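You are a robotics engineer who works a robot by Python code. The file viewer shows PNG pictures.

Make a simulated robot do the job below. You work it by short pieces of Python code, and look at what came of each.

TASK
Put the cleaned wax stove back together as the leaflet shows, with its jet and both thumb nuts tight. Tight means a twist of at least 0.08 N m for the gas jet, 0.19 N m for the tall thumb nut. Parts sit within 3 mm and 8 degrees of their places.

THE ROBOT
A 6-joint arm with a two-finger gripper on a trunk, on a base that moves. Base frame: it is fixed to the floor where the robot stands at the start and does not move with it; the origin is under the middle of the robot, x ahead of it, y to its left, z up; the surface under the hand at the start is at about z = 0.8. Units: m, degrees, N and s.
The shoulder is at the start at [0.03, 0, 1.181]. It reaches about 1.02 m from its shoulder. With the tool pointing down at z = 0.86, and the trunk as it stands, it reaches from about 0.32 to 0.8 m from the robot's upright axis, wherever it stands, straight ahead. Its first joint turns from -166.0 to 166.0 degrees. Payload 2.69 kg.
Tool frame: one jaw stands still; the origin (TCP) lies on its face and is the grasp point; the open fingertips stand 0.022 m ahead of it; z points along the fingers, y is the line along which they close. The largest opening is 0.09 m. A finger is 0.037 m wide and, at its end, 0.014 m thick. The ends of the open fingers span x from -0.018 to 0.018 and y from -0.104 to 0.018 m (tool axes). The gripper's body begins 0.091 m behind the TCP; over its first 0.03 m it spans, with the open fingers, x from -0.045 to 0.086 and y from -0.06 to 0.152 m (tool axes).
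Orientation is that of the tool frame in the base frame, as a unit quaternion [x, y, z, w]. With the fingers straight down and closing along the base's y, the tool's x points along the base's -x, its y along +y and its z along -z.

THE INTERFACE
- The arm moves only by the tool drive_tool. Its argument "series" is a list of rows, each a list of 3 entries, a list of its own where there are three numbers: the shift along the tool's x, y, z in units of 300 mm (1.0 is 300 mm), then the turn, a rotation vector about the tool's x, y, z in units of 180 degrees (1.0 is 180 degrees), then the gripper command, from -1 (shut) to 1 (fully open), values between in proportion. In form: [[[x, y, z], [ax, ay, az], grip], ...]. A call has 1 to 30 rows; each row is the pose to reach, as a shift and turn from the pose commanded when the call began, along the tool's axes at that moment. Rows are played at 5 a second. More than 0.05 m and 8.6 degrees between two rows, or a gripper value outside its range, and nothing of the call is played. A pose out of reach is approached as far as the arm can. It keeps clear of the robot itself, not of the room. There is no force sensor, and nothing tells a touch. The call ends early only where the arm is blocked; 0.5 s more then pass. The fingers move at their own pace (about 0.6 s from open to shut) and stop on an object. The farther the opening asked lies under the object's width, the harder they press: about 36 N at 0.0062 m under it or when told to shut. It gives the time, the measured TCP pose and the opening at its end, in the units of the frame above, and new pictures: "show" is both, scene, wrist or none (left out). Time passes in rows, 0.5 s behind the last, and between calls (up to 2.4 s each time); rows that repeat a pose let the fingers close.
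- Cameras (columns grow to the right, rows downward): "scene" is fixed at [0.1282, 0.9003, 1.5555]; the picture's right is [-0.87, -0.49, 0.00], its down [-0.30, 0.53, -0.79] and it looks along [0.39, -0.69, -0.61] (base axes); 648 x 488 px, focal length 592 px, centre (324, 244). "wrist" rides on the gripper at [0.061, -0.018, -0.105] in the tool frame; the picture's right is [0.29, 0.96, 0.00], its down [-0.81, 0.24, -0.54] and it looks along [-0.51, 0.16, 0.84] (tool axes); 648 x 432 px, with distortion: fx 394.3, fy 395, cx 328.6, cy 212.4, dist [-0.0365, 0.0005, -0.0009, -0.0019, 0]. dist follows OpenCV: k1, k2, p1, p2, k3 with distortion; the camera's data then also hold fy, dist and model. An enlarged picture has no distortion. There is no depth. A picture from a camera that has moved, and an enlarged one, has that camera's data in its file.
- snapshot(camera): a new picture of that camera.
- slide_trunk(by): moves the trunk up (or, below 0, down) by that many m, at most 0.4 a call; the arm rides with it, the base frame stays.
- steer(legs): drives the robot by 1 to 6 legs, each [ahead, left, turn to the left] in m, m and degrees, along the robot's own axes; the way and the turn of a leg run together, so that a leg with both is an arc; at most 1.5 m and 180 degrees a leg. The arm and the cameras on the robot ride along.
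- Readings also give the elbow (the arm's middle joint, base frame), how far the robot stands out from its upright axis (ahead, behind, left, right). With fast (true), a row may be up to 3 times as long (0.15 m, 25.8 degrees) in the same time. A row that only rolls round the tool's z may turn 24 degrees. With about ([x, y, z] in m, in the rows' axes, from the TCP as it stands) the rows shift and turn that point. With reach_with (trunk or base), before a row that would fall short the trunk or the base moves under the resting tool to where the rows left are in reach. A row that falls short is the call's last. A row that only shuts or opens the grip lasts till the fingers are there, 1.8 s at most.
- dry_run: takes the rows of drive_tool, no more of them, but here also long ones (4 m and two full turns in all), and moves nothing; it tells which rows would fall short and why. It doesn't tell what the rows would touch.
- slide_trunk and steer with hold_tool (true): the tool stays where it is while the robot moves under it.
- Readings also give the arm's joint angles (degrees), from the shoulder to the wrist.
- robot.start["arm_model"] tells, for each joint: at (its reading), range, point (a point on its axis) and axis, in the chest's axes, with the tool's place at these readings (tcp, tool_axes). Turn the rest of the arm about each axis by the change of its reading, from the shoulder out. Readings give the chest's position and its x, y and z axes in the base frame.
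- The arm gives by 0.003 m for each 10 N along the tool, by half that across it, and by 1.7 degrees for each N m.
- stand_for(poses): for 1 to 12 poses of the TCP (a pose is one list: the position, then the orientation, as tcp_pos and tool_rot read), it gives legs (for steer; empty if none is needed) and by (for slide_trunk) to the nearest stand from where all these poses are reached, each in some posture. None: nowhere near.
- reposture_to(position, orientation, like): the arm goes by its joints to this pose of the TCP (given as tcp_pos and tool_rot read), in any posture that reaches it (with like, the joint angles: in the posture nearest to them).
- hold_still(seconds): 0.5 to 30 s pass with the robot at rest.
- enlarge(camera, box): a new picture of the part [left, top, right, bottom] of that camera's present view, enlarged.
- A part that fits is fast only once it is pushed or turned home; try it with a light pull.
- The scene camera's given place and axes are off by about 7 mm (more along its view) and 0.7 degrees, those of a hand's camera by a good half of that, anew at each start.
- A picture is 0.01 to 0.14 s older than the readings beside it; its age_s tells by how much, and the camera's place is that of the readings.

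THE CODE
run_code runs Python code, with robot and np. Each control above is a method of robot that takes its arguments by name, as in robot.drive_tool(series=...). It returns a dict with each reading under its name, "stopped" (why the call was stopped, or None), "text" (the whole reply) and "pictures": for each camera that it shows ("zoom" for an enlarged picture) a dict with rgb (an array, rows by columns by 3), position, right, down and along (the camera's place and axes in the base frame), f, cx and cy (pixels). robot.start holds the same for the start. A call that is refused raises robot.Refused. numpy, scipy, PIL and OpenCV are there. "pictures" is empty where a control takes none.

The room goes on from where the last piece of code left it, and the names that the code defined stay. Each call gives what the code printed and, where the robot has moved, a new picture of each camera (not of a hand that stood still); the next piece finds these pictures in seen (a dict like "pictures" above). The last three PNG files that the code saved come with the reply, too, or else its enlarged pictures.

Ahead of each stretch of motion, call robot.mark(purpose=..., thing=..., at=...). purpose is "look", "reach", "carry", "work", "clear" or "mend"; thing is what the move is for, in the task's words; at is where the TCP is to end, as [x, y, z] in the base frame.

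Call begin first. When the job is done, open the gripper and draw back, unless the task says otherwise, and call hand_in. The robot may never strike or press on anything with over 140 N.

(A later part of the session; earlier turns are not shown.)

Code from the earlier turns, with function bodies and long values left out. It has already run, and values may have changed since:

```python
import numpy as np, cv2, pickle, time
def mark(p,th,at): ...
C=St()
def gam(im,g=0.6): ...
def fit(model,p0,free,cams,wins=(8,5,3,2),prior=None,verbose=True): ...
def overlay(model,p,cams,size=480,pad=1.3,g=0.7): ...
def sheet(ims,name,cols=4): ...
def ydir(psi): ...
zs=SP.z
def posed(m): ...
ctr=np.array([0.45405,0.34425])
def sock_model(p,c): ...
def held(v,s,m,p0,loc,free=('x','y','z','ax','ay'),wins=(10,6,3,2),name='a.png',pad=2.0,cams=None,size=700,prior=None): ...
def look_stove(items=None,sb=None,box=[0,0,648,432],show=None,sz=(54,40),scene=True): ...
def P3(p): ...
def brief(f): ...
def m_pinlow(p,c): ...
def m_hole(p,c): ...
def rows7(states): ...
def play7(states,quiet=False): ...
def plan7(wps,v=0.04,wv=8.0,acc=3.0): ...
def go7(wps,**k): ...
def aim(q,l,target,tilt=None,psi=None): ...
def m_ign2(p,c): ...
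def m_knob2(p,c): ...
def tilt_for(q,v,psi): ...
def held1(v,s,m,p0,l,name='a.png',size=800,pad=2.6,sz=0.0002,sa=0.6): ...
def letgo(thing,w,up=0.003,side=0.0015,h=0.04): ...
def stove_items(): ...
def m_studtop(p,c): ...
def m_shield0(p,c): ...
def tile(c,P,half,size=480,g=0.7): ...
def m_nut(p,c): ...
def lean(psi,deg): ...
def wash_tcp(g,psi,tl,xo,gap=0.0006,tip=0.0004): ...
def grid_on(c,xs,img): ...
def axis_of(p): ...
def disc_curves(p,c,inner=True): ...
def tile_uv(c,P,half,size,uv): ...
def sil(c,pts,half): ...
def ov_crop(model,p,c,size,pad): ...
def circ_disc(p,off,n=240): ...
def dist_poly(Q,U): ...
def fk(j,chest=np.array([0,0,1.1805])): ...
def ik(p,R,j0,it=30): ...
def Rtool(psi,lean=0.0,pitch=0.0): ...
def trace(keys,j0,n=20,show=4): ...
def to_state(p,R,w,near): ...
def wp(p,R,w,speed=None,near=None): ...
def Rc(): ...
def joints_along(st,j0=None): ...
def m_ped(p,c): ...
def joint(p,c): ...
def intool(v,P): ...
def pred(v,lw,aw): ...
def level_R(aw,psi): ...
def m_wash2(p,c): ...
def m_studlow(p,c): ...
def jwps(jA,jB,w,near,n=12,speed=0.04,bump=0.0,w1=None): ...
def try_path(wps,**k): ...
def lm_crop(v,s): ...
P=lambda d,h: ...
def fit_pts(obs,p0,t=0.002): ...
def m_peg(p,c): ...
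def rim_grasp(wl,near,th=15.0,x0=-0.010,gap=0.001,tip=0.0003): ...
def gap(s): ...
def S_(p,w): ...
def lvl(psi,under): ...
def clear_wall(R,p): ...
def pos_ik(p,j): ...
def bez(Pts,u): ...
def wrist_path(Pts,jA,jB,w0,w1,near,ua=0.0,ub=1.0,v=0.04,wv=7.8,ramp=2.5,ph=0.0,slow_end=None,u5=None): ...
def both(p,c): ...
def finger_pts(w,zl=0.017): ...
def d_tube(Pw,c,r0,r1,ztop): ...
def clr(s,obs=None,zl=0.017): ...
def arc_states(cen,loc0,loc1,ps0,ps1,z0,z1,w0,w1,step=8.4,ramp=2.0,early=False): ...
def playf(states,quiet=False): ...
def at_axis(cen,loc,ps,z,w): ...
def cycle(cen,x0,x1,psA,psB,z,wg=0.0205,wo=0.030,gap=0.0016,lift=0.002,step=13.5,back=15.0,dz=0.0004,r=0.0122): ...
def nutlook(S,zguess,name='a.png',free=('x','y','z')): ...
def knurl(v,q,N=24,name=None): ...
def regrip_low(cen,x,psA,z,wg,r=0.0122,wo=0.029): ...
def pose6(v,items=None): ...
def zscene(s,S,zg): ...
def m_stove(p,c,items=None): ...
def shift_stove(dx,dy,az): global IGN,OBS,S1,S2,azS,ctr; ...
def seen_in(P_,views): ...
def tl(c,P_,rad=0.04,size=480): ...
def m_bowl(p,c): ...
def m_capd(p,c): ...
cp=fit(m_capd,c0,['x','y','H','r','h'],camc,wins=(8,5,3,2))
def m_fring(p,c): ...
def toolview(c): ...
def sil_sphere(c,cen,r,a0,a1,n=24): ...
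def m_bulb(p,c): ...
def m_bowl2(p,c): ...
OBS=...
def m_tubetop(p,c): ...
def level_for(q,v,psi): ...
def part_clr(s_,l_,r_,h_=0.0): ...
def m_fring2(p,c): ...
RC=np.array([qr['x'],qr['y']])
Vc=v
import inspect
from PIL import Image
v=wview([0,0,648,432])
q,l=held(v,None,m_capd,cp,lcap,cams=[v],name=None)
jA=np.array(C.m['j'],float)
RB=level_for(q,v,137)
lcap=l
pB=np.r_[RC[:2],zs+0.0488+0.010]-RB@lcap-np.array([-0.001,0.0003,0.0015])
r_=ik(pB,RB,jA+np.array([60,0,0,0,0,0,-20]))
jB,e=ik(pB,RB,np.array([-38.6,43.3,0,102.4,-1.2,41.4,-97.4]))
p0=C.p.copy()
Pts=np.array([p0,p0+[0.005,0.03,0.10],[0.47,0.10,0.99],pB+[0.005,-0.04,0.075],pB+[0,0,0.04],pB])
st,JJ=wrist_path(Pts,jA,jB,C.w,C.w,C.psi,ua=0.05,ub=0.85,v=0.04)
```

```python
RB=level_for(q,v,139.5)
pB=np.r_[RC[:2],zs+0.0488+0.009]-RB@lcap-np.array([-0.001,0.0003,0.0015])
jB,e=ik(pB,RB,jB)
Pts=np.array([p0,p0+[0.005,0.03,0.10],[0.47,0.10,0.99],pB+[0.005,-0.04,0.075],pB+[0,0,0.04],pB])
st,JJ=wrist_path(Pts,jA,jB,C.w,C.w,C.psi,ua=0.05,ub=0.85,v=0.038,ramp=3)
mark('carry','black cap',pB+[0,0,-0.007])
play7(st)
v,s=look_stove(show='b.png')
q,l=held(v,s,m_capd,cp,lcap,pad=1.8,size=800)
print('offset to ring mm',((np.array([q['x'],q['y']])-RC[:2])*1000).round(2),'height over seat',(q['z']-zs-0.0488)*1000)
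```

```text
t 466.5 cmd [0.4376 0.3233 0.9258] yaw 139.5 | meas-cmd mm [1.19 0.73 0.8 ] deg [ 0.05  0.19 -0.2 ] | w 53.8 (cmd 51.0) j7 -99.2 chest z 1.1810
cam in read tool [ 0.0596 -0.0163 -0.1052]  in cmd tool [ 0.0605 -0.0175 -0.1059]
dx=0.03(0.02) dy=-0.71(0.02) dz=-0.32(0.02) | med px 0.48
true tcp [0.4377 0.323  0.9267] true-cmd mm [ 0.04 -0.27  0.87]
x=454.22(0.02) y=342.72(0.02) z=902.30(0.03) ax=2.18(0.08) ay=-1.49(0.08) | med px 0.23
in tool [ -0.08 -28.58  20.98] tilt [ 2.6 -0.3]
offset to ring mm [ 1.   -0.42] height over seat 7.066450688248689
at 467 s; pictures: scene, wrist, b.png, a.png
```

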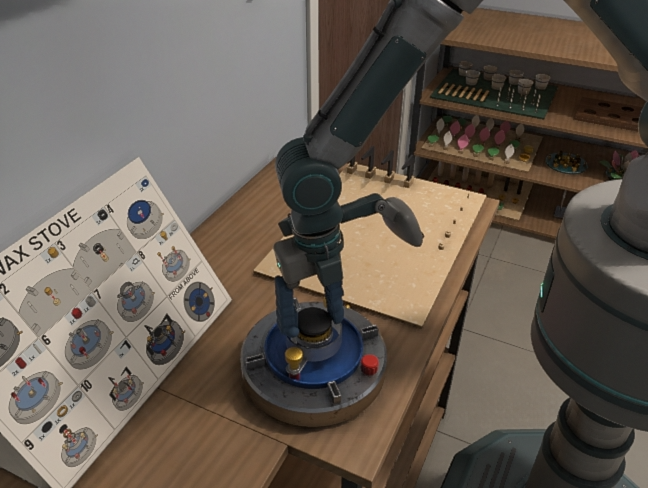

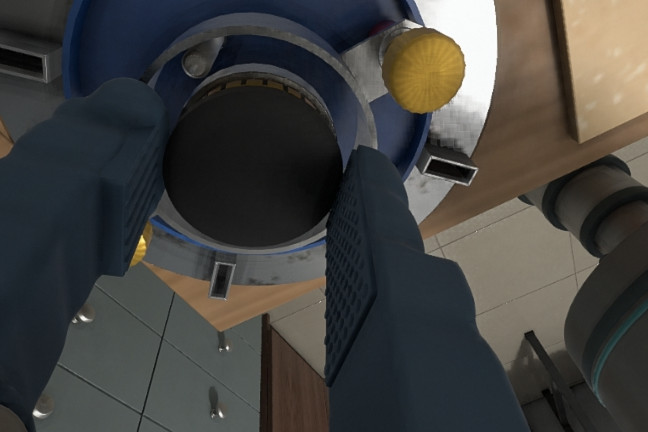

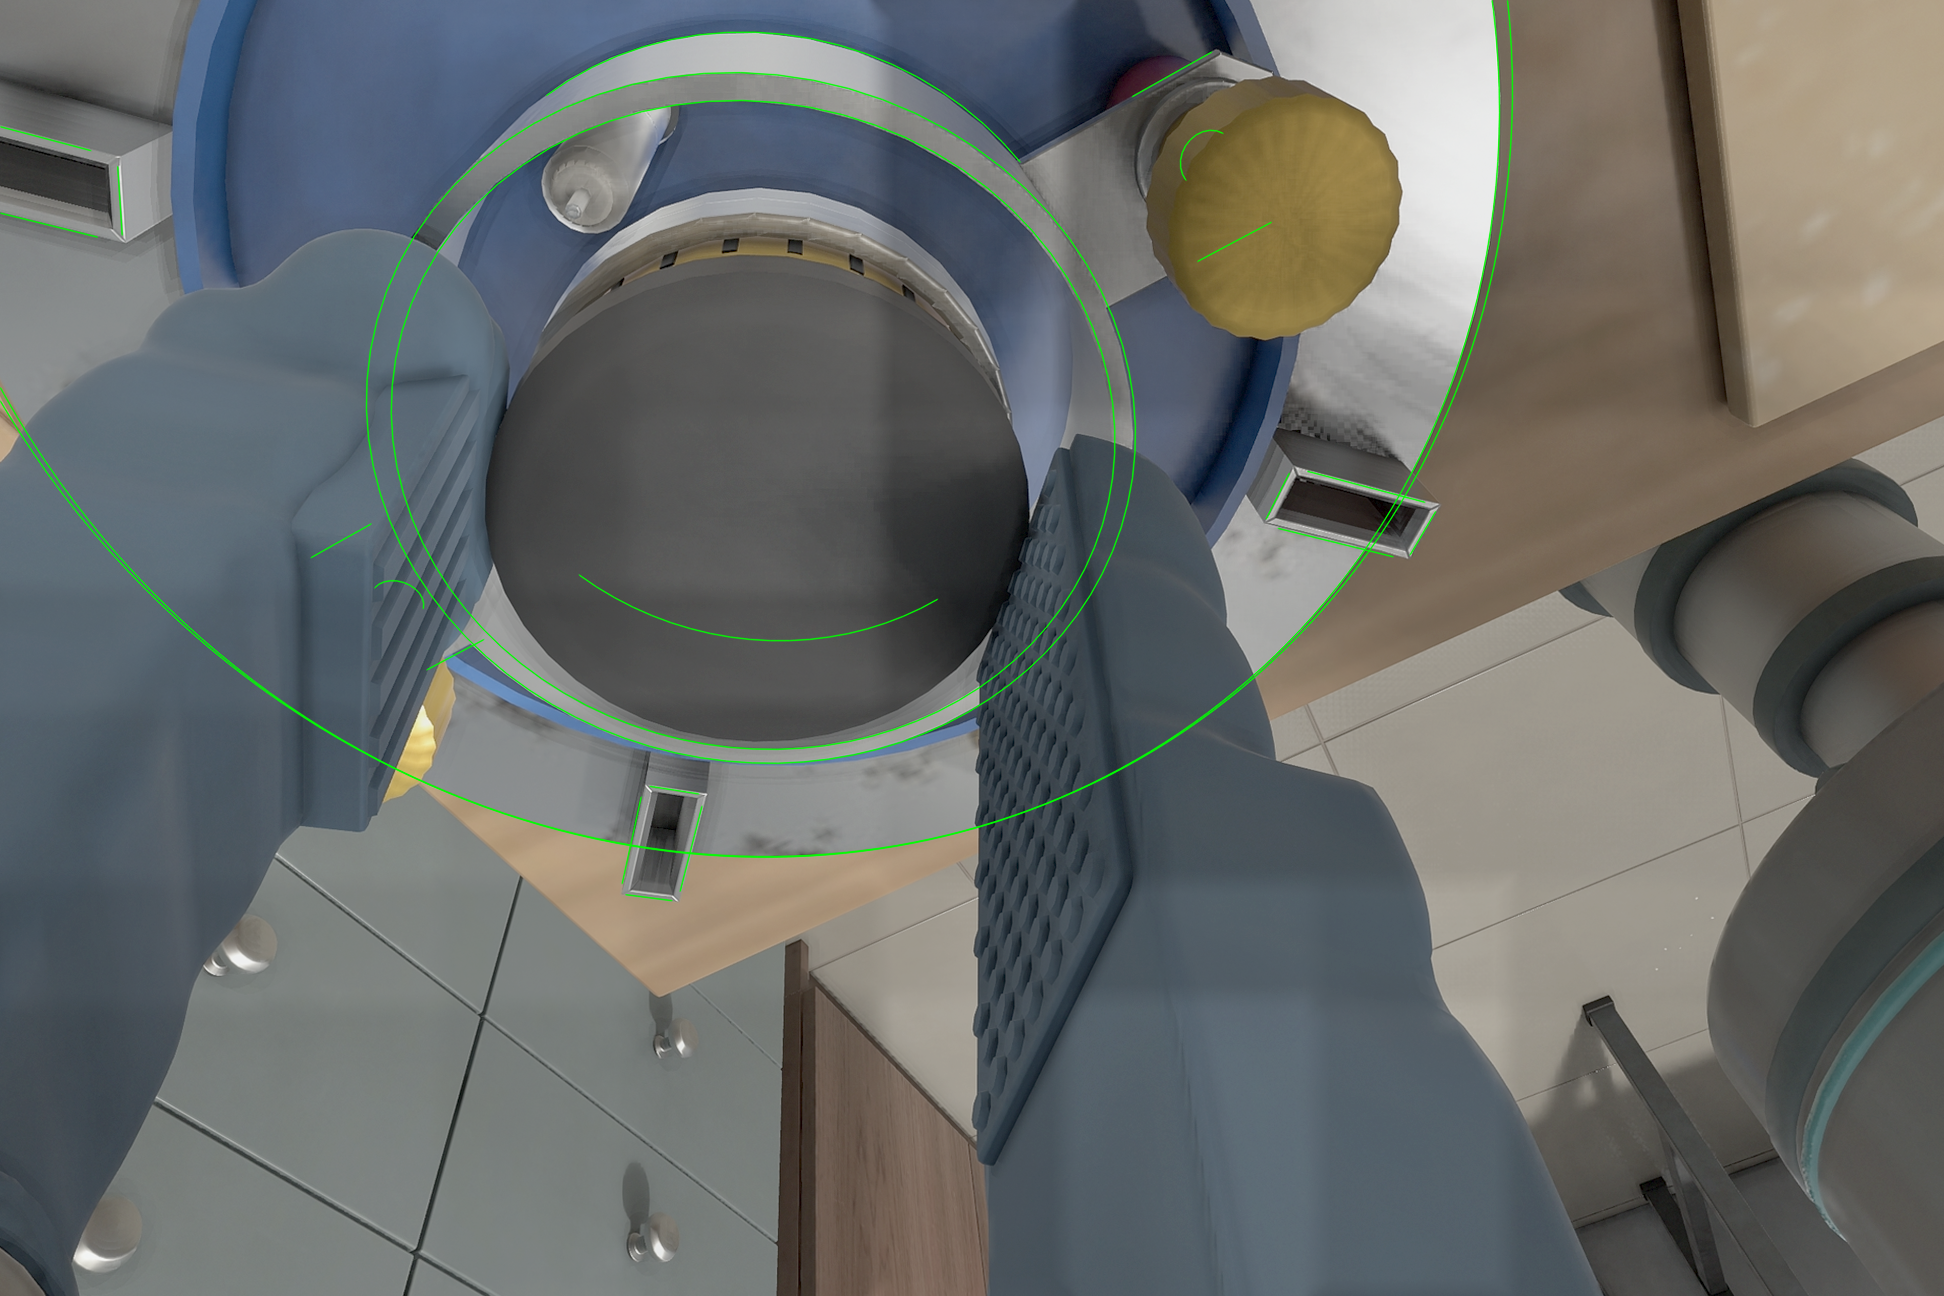

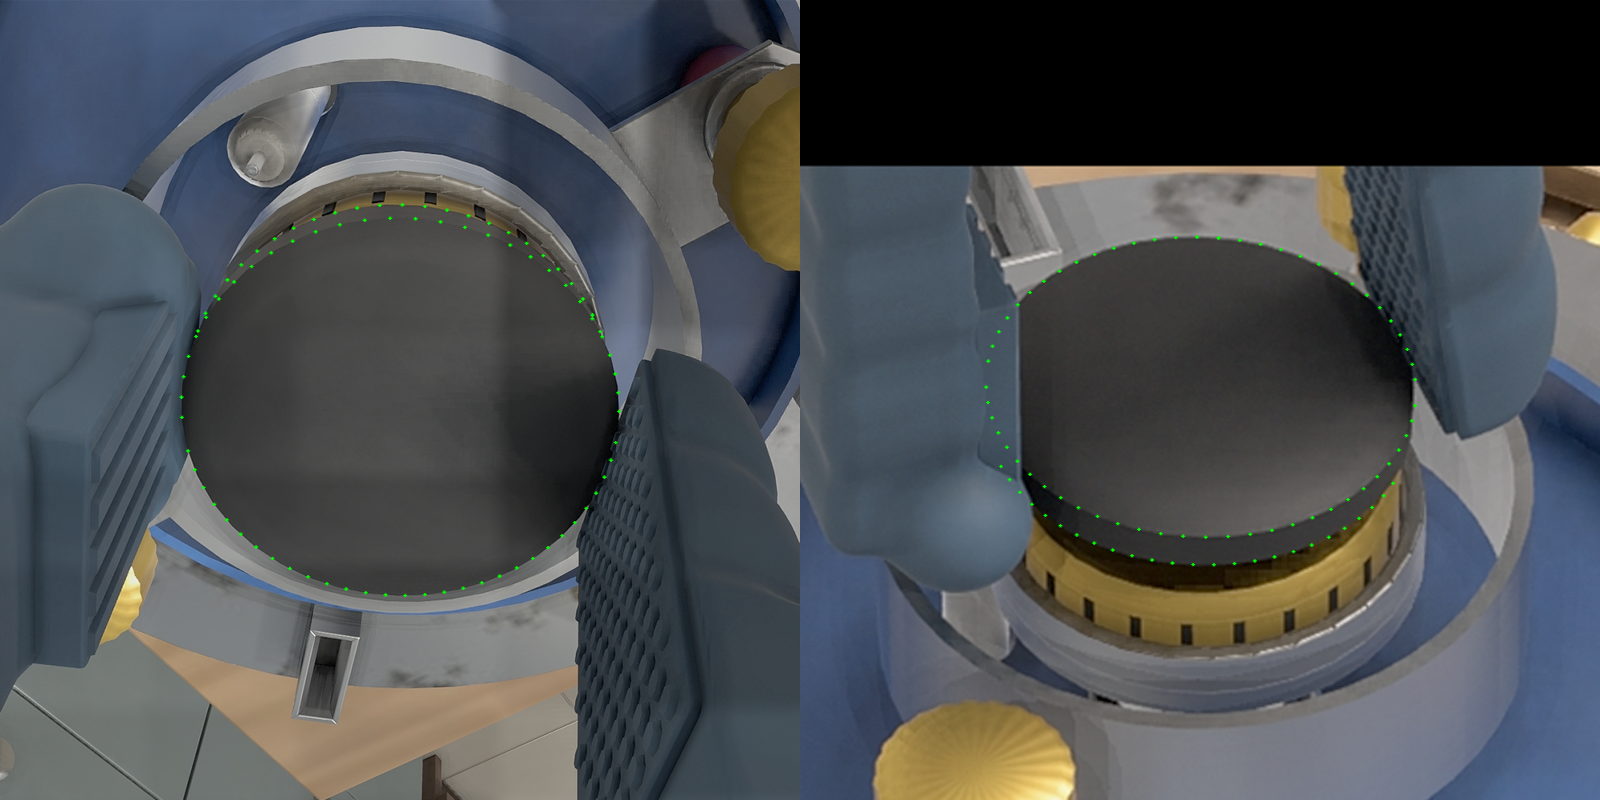

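```python
mark('carry','black cap',C.p+[-0.00095,0.0005,-0.0055])
p0=C.p.copy(); d=np.array([-0.00095,0.0005,0])
play7([S_(p0+d*0.8+[0,0,-0.0008],C.w),S_(p0+d+[0,0,-0.002],C.w)])
v,s=look_stove()
q,l=held(v,s,m_capd,dict(cp,ax=q['ax'],ay=q['ay']),l,pad=1.8,size=800)
print('offset to ring mm',((np.array([q['x'],q['y']])-RC[:2])*1000).round(2),'height over seat',(q['z']-zs-0.0488)*1000)
```

```text
t 467.0 cmd [0.4367 0.3238 0.9238] yaw 139.5 | meas-cmd mm [-0.76 -0.57  0.2 ] deg [-0.09  0.13 -0.08] | w 53.8 (cmd 51.0) j7 -99.1 chest z 1.1810
cam in read tool [ 0.0613 -0.0184 -0.1079]  in cmd tool [ 0.0612 -0.0177 -0.1079]
dx=0.41(0.01) dy=-1.11(0.01) dz=0.21(0.02) | med px 0.41
true tcp [0.4367 0.3226 0.9257] true-cmd mm [ 0.07 -1.12  1.87]
x=453.27(0.02) y=342.38(0.02) z=901.13(0.03) ax=2.18(0.08) ay=-1.32(0.08) | med px 0.25
in tool [ -0.17 -28.6   21.15] tilt [ 2.5 -0.4]
offset to ring mm [ 0.04 -0.76] height over seat 5.889955210910465
at 467 s; pictures: scene, wrist, a.png
```

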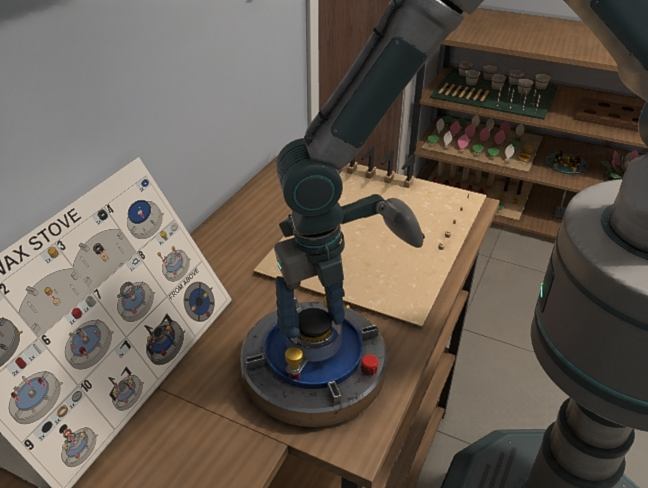

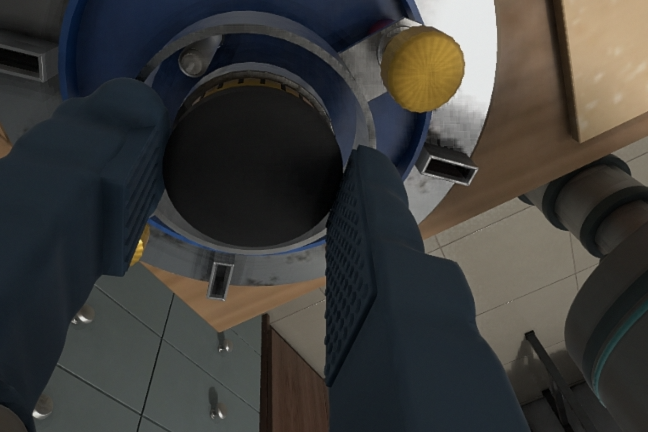

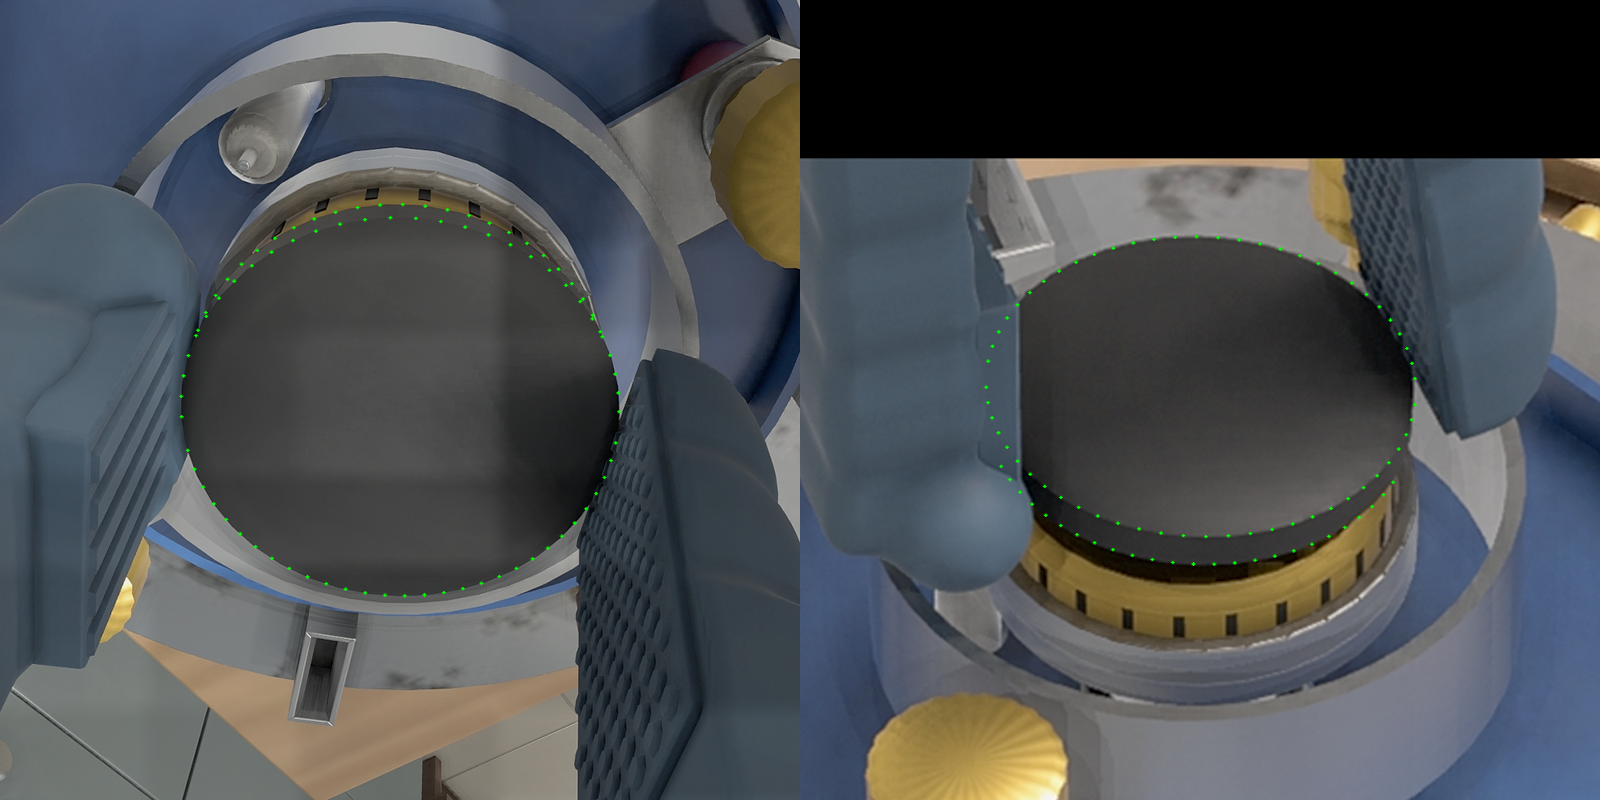

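```python
p0=C.p.copy(); d=np.array([0,0.0007,0])
play7([S_(p0+d+[0,0,-0.0008],C.w),S_(p0+d+[0,0,-0.0024],C.w),S_(p0+d+[0,0,-0.004],C.w)])
v,s=look_stove()
q,l=held(v,s,m_capd,dict(cp,ax=q['ax'],ay=q['ay']),l,pad=1.8,size=800)
print('offset to ring mm',((np.array([q['x'],q['y']])-RC[:2])*1000).round(2),'height over seat',(q['z']-zs-0.0488)*1000)
```

```text
t 468.0 cmd [0.4367 0.3245 0.9198] yaw 139.5 | meas-cmd mm [-0.46 -1.47  0.  ] deg [-0.09  0.13 -0.08] | w 53.8 (cmd 51.0) j7 -99.0 chest z 1.1810
cam in read tool [ 0.0586 -0.0179 -0.1079]  in cmd tool [ 0.0594 -0.0167 -0.1076]
dx=-0.06(0.01) dy=-1.18(0.01) dz=-0.24(0.02) | med px 0.47
true tcp [0.4357 0.3231 0.9211] true-cmd mm [-0.99 -1.37  1.27]
x=452.23(0.02) y=342.86(0.02) z=896.60(0.03) ax=2.19(0.09) ay=-1.39(0.08) | med px 0.25
in tool [ -0.14 -28.6   21.09] tilt [ 2.6 -0.4]
offset to ring mm [-0.99 -0.28] height over seat 1.3696162310454298
at 468 s; pictures: scene, wrist, a.png
```

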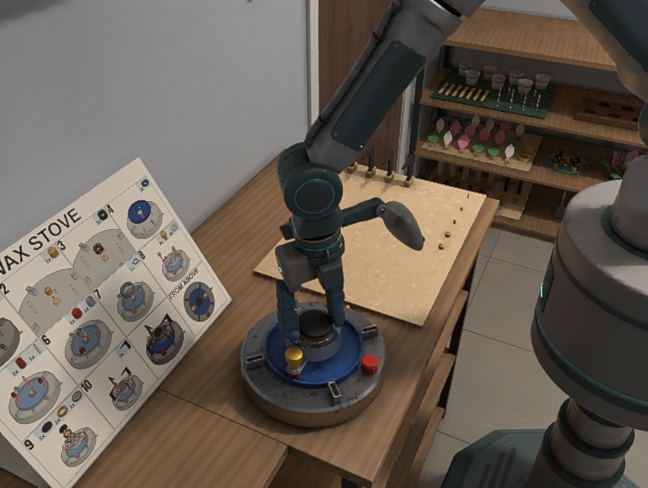

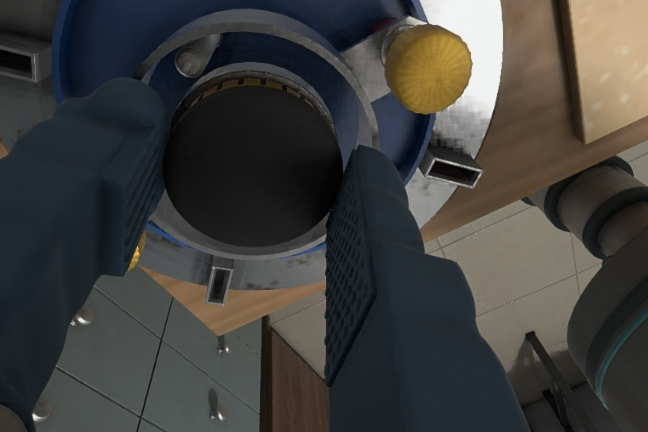

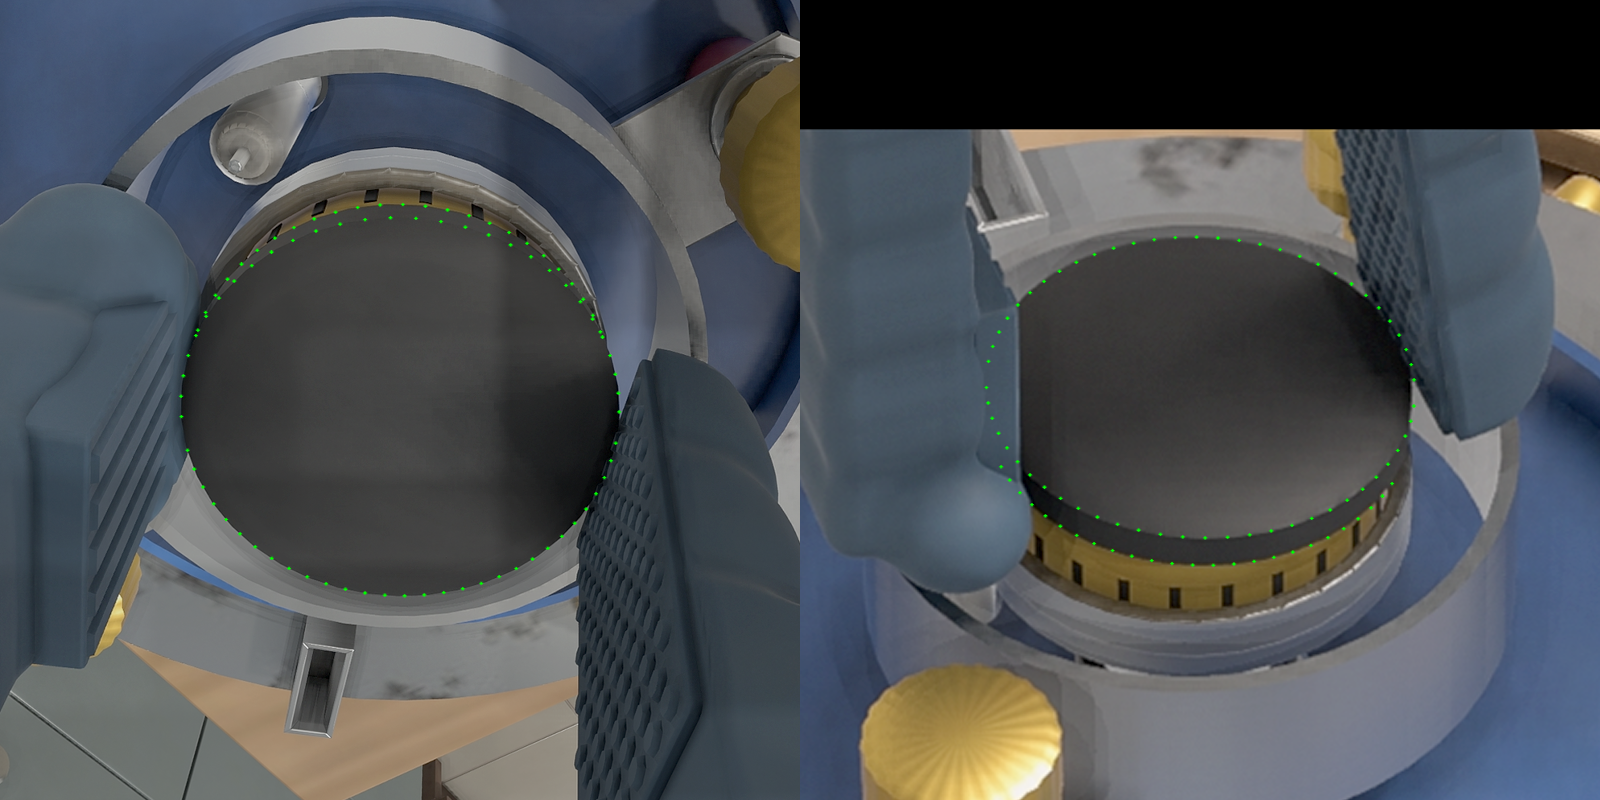

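```python
p0=C.p.copy(); y_=ydir(C.psi)
mark('clear','black cap',p0+y_*0.002+[0,0,0.025])
play7([S_(p0,0.060)],quiet=True)
play7([S_(p0+y_*0.0012+[0,0,0.002],0.060),S_(p0+y_*0.002+[0,0,0.010],0.060),S_(p0+y_*0.002+[0,0,0.024],0.060)])
v,s=look_stove()
capq=fit(posed(m_capd),dict(cp,x=RC[0],y=RC[1],z=zs+0.0488,ax=0,ay=0),['x','y','z','ax','ay'],[v,s],wins=(10,6,3,2))
print('offset to ring mm',((np.array([capq['x'],capq['y']])-RC[:2])*1000).round(2),'to ctr',((np.array([capq['x'],capq['y']])-ctr)*1000).round(2),'height over seat',(capq['z']-zs-0.0488)*1000)
sheet(overlay(posed(m_capd),capq,[v,s],pad=1.8,size=800),'a.png')
```

```text
t 469.9 cmd [0.4354 0.3229 0.9438] yaw 139.5 | meas-cmd mm [-1.36 -0.75  2.3 ] deg [-0.09  0.13 -0.08] | w 59.9 (cmd 60.0) j7 -99.1 chest z 1.1810
cam in read tool [ 0.0605 -0.0178 -0.1052]  in cmd tool [ 0.0601 -0.0163 -0.1072]
dx=-0.01(0.01) dy=-1.24(0.02) dz=0.04(0.03) | med px 0.58
true tcp [0.4343 0.3215 0.946 ] true-cmd mm [-1.1  -1.47  2.19]
x=452.31(0.02) y=343.17(0.02) z=895.12(0.03) ax=-0.15(0.10) ay=0.41(0.10) | med px 0.31
offset to ring mm [-0.91  0.03] to ctr [-0.98 -0.4 ] height over seat -0.11641442205150704
at 470 s; pictures: scene, wrist, a.png
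```

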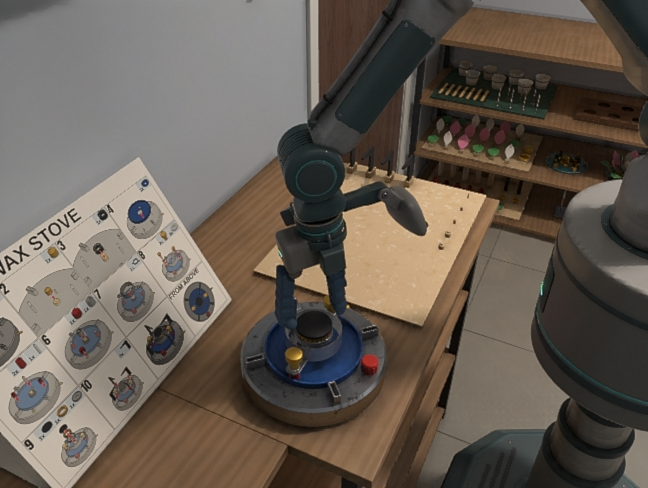

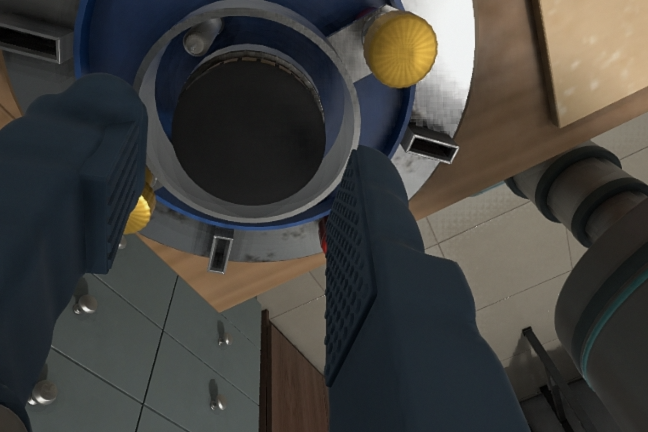

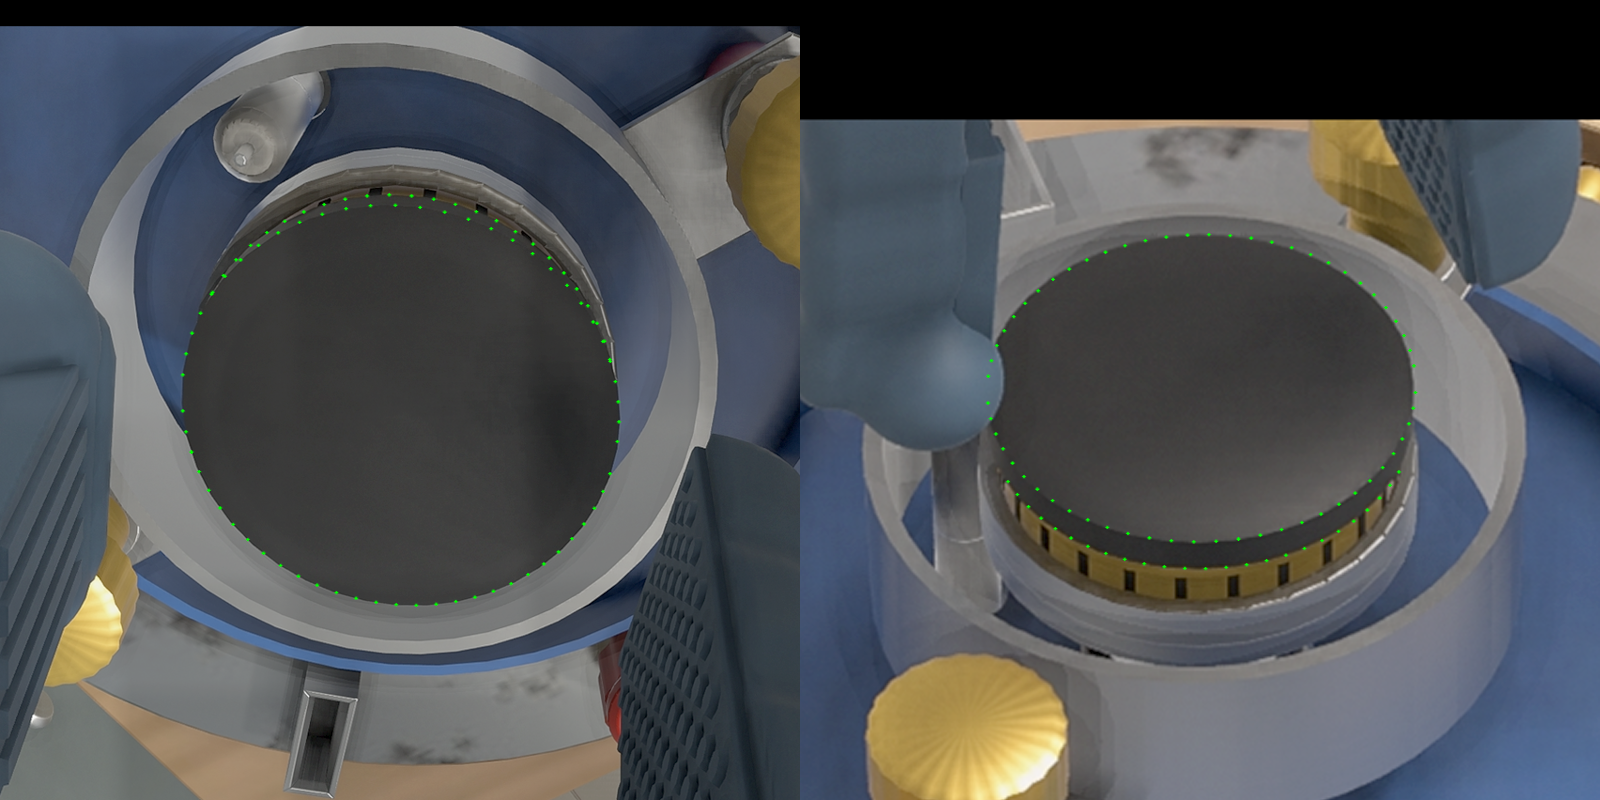

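```python
z=robot.enlarge(camera='scene',box=[95,345,165,410])['pictures']['zoom']['rgb']; print(z.shape)
z2=robot.enlarge(camera='scene',box=[135,305,200,370])['pictures']['zoom']['rgb']
z3=robot.enlarge(camera='scene',box=[170,270,230,330])['pictures']['zoom']['rgb']
z4=robot.enlarge(camera='scene',box=[335,135,425,195])['pictures']['zoom']['rgb']
def up(a,h=620): 
    im=Image.fromarray(a); return np.array(im.resize((int(im.width*h/im.height),h),Image.LANCZOS))
Image.fromarray(np.hstack([up(z),up(z2),up(z3)])).save('a.png')
Image.fromarray(up(z4,900)).save('b.png')
for n in ['Vn1','Vn1b','Vn2','Vn2b','Vc','S0']:
    V=globals()[n]; print(n,type(V),V.img.shape,V.pos.round(3),getattr(V,'f',None))
```

```text
(488, 648, 3)
Vn1 <class 'Cam'> (1296, 1944, 3) [ 0.397 -0.284  0.97 ] 1182.9
Vn1b <class 'Cam'> (1296, 1944, 3) [ 0.399 -0.285  0.945] 1182.9
Vn2 <class 'Cam'> (1296, 1944, 3) [ 0.659 -0.235  0.959] 1182.9
Vn2b <class 'Cam'> (1296, 1944, 3) [ 0.661 -0.237  0.935] 1182.9
Vc <class 'Cam'> (1296, 1944, 3) [ 0.4   -0.225  0.954] 1182.9
S0 <class 'Cam'> (1860, 1920, 3) [0.136 0.893 1.547] 3551.3999999999996
at 470 s; pictures: b.png
```

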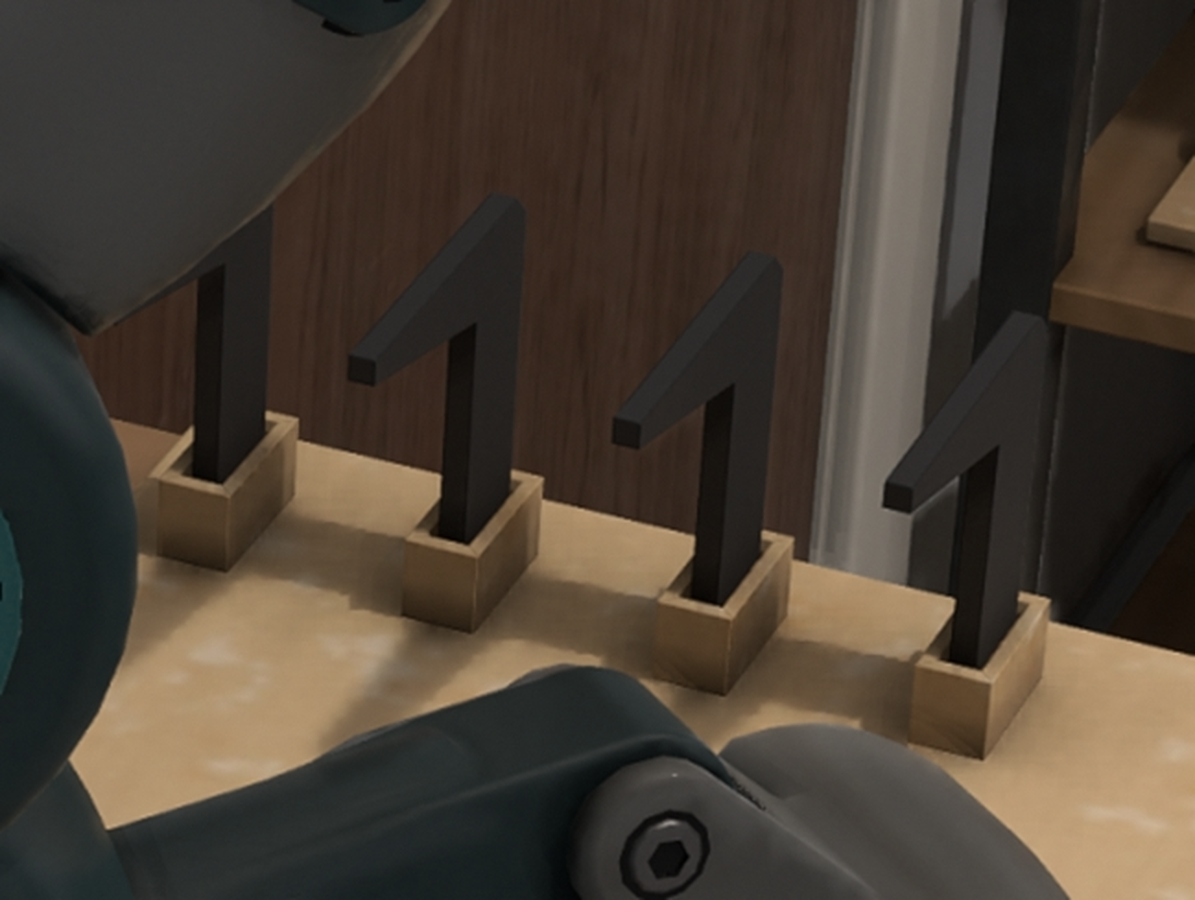

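```python
Image.fromarray(np.hstack([up(z,480),up(z2,480),up(z3,480)])[:, :1950]).save('a.png')
ims=[np.array(Image.fromarray(np.asarray(gam(globals()[n].img)).astype(np.uint8)).resize((972,648))) for n in ['Vn1','Vn1b','Vn2','Vn2b']]
Image.fromarray(np.vstack([np.hstack(ims[:2]),np.hstack(ims[2:])])).save('b.png')
Image.fromarray(np.asarray(gam(Vc.img)).astype(np.uint8)).resize((1296,864)).save('c.png')
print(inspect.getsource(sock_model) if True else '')
```

```text
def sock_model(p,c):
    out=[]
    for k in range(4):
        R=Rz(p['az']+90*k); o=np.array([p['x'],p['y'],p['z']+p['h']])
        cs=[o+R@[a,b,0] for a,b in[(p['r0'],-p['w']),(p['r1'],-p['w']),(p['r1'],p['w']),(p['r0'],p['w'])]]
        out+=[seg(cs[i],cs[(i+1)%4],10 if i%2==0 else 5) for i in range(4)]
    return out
at 470 s; pictures: a.png, b.png, c.png
```

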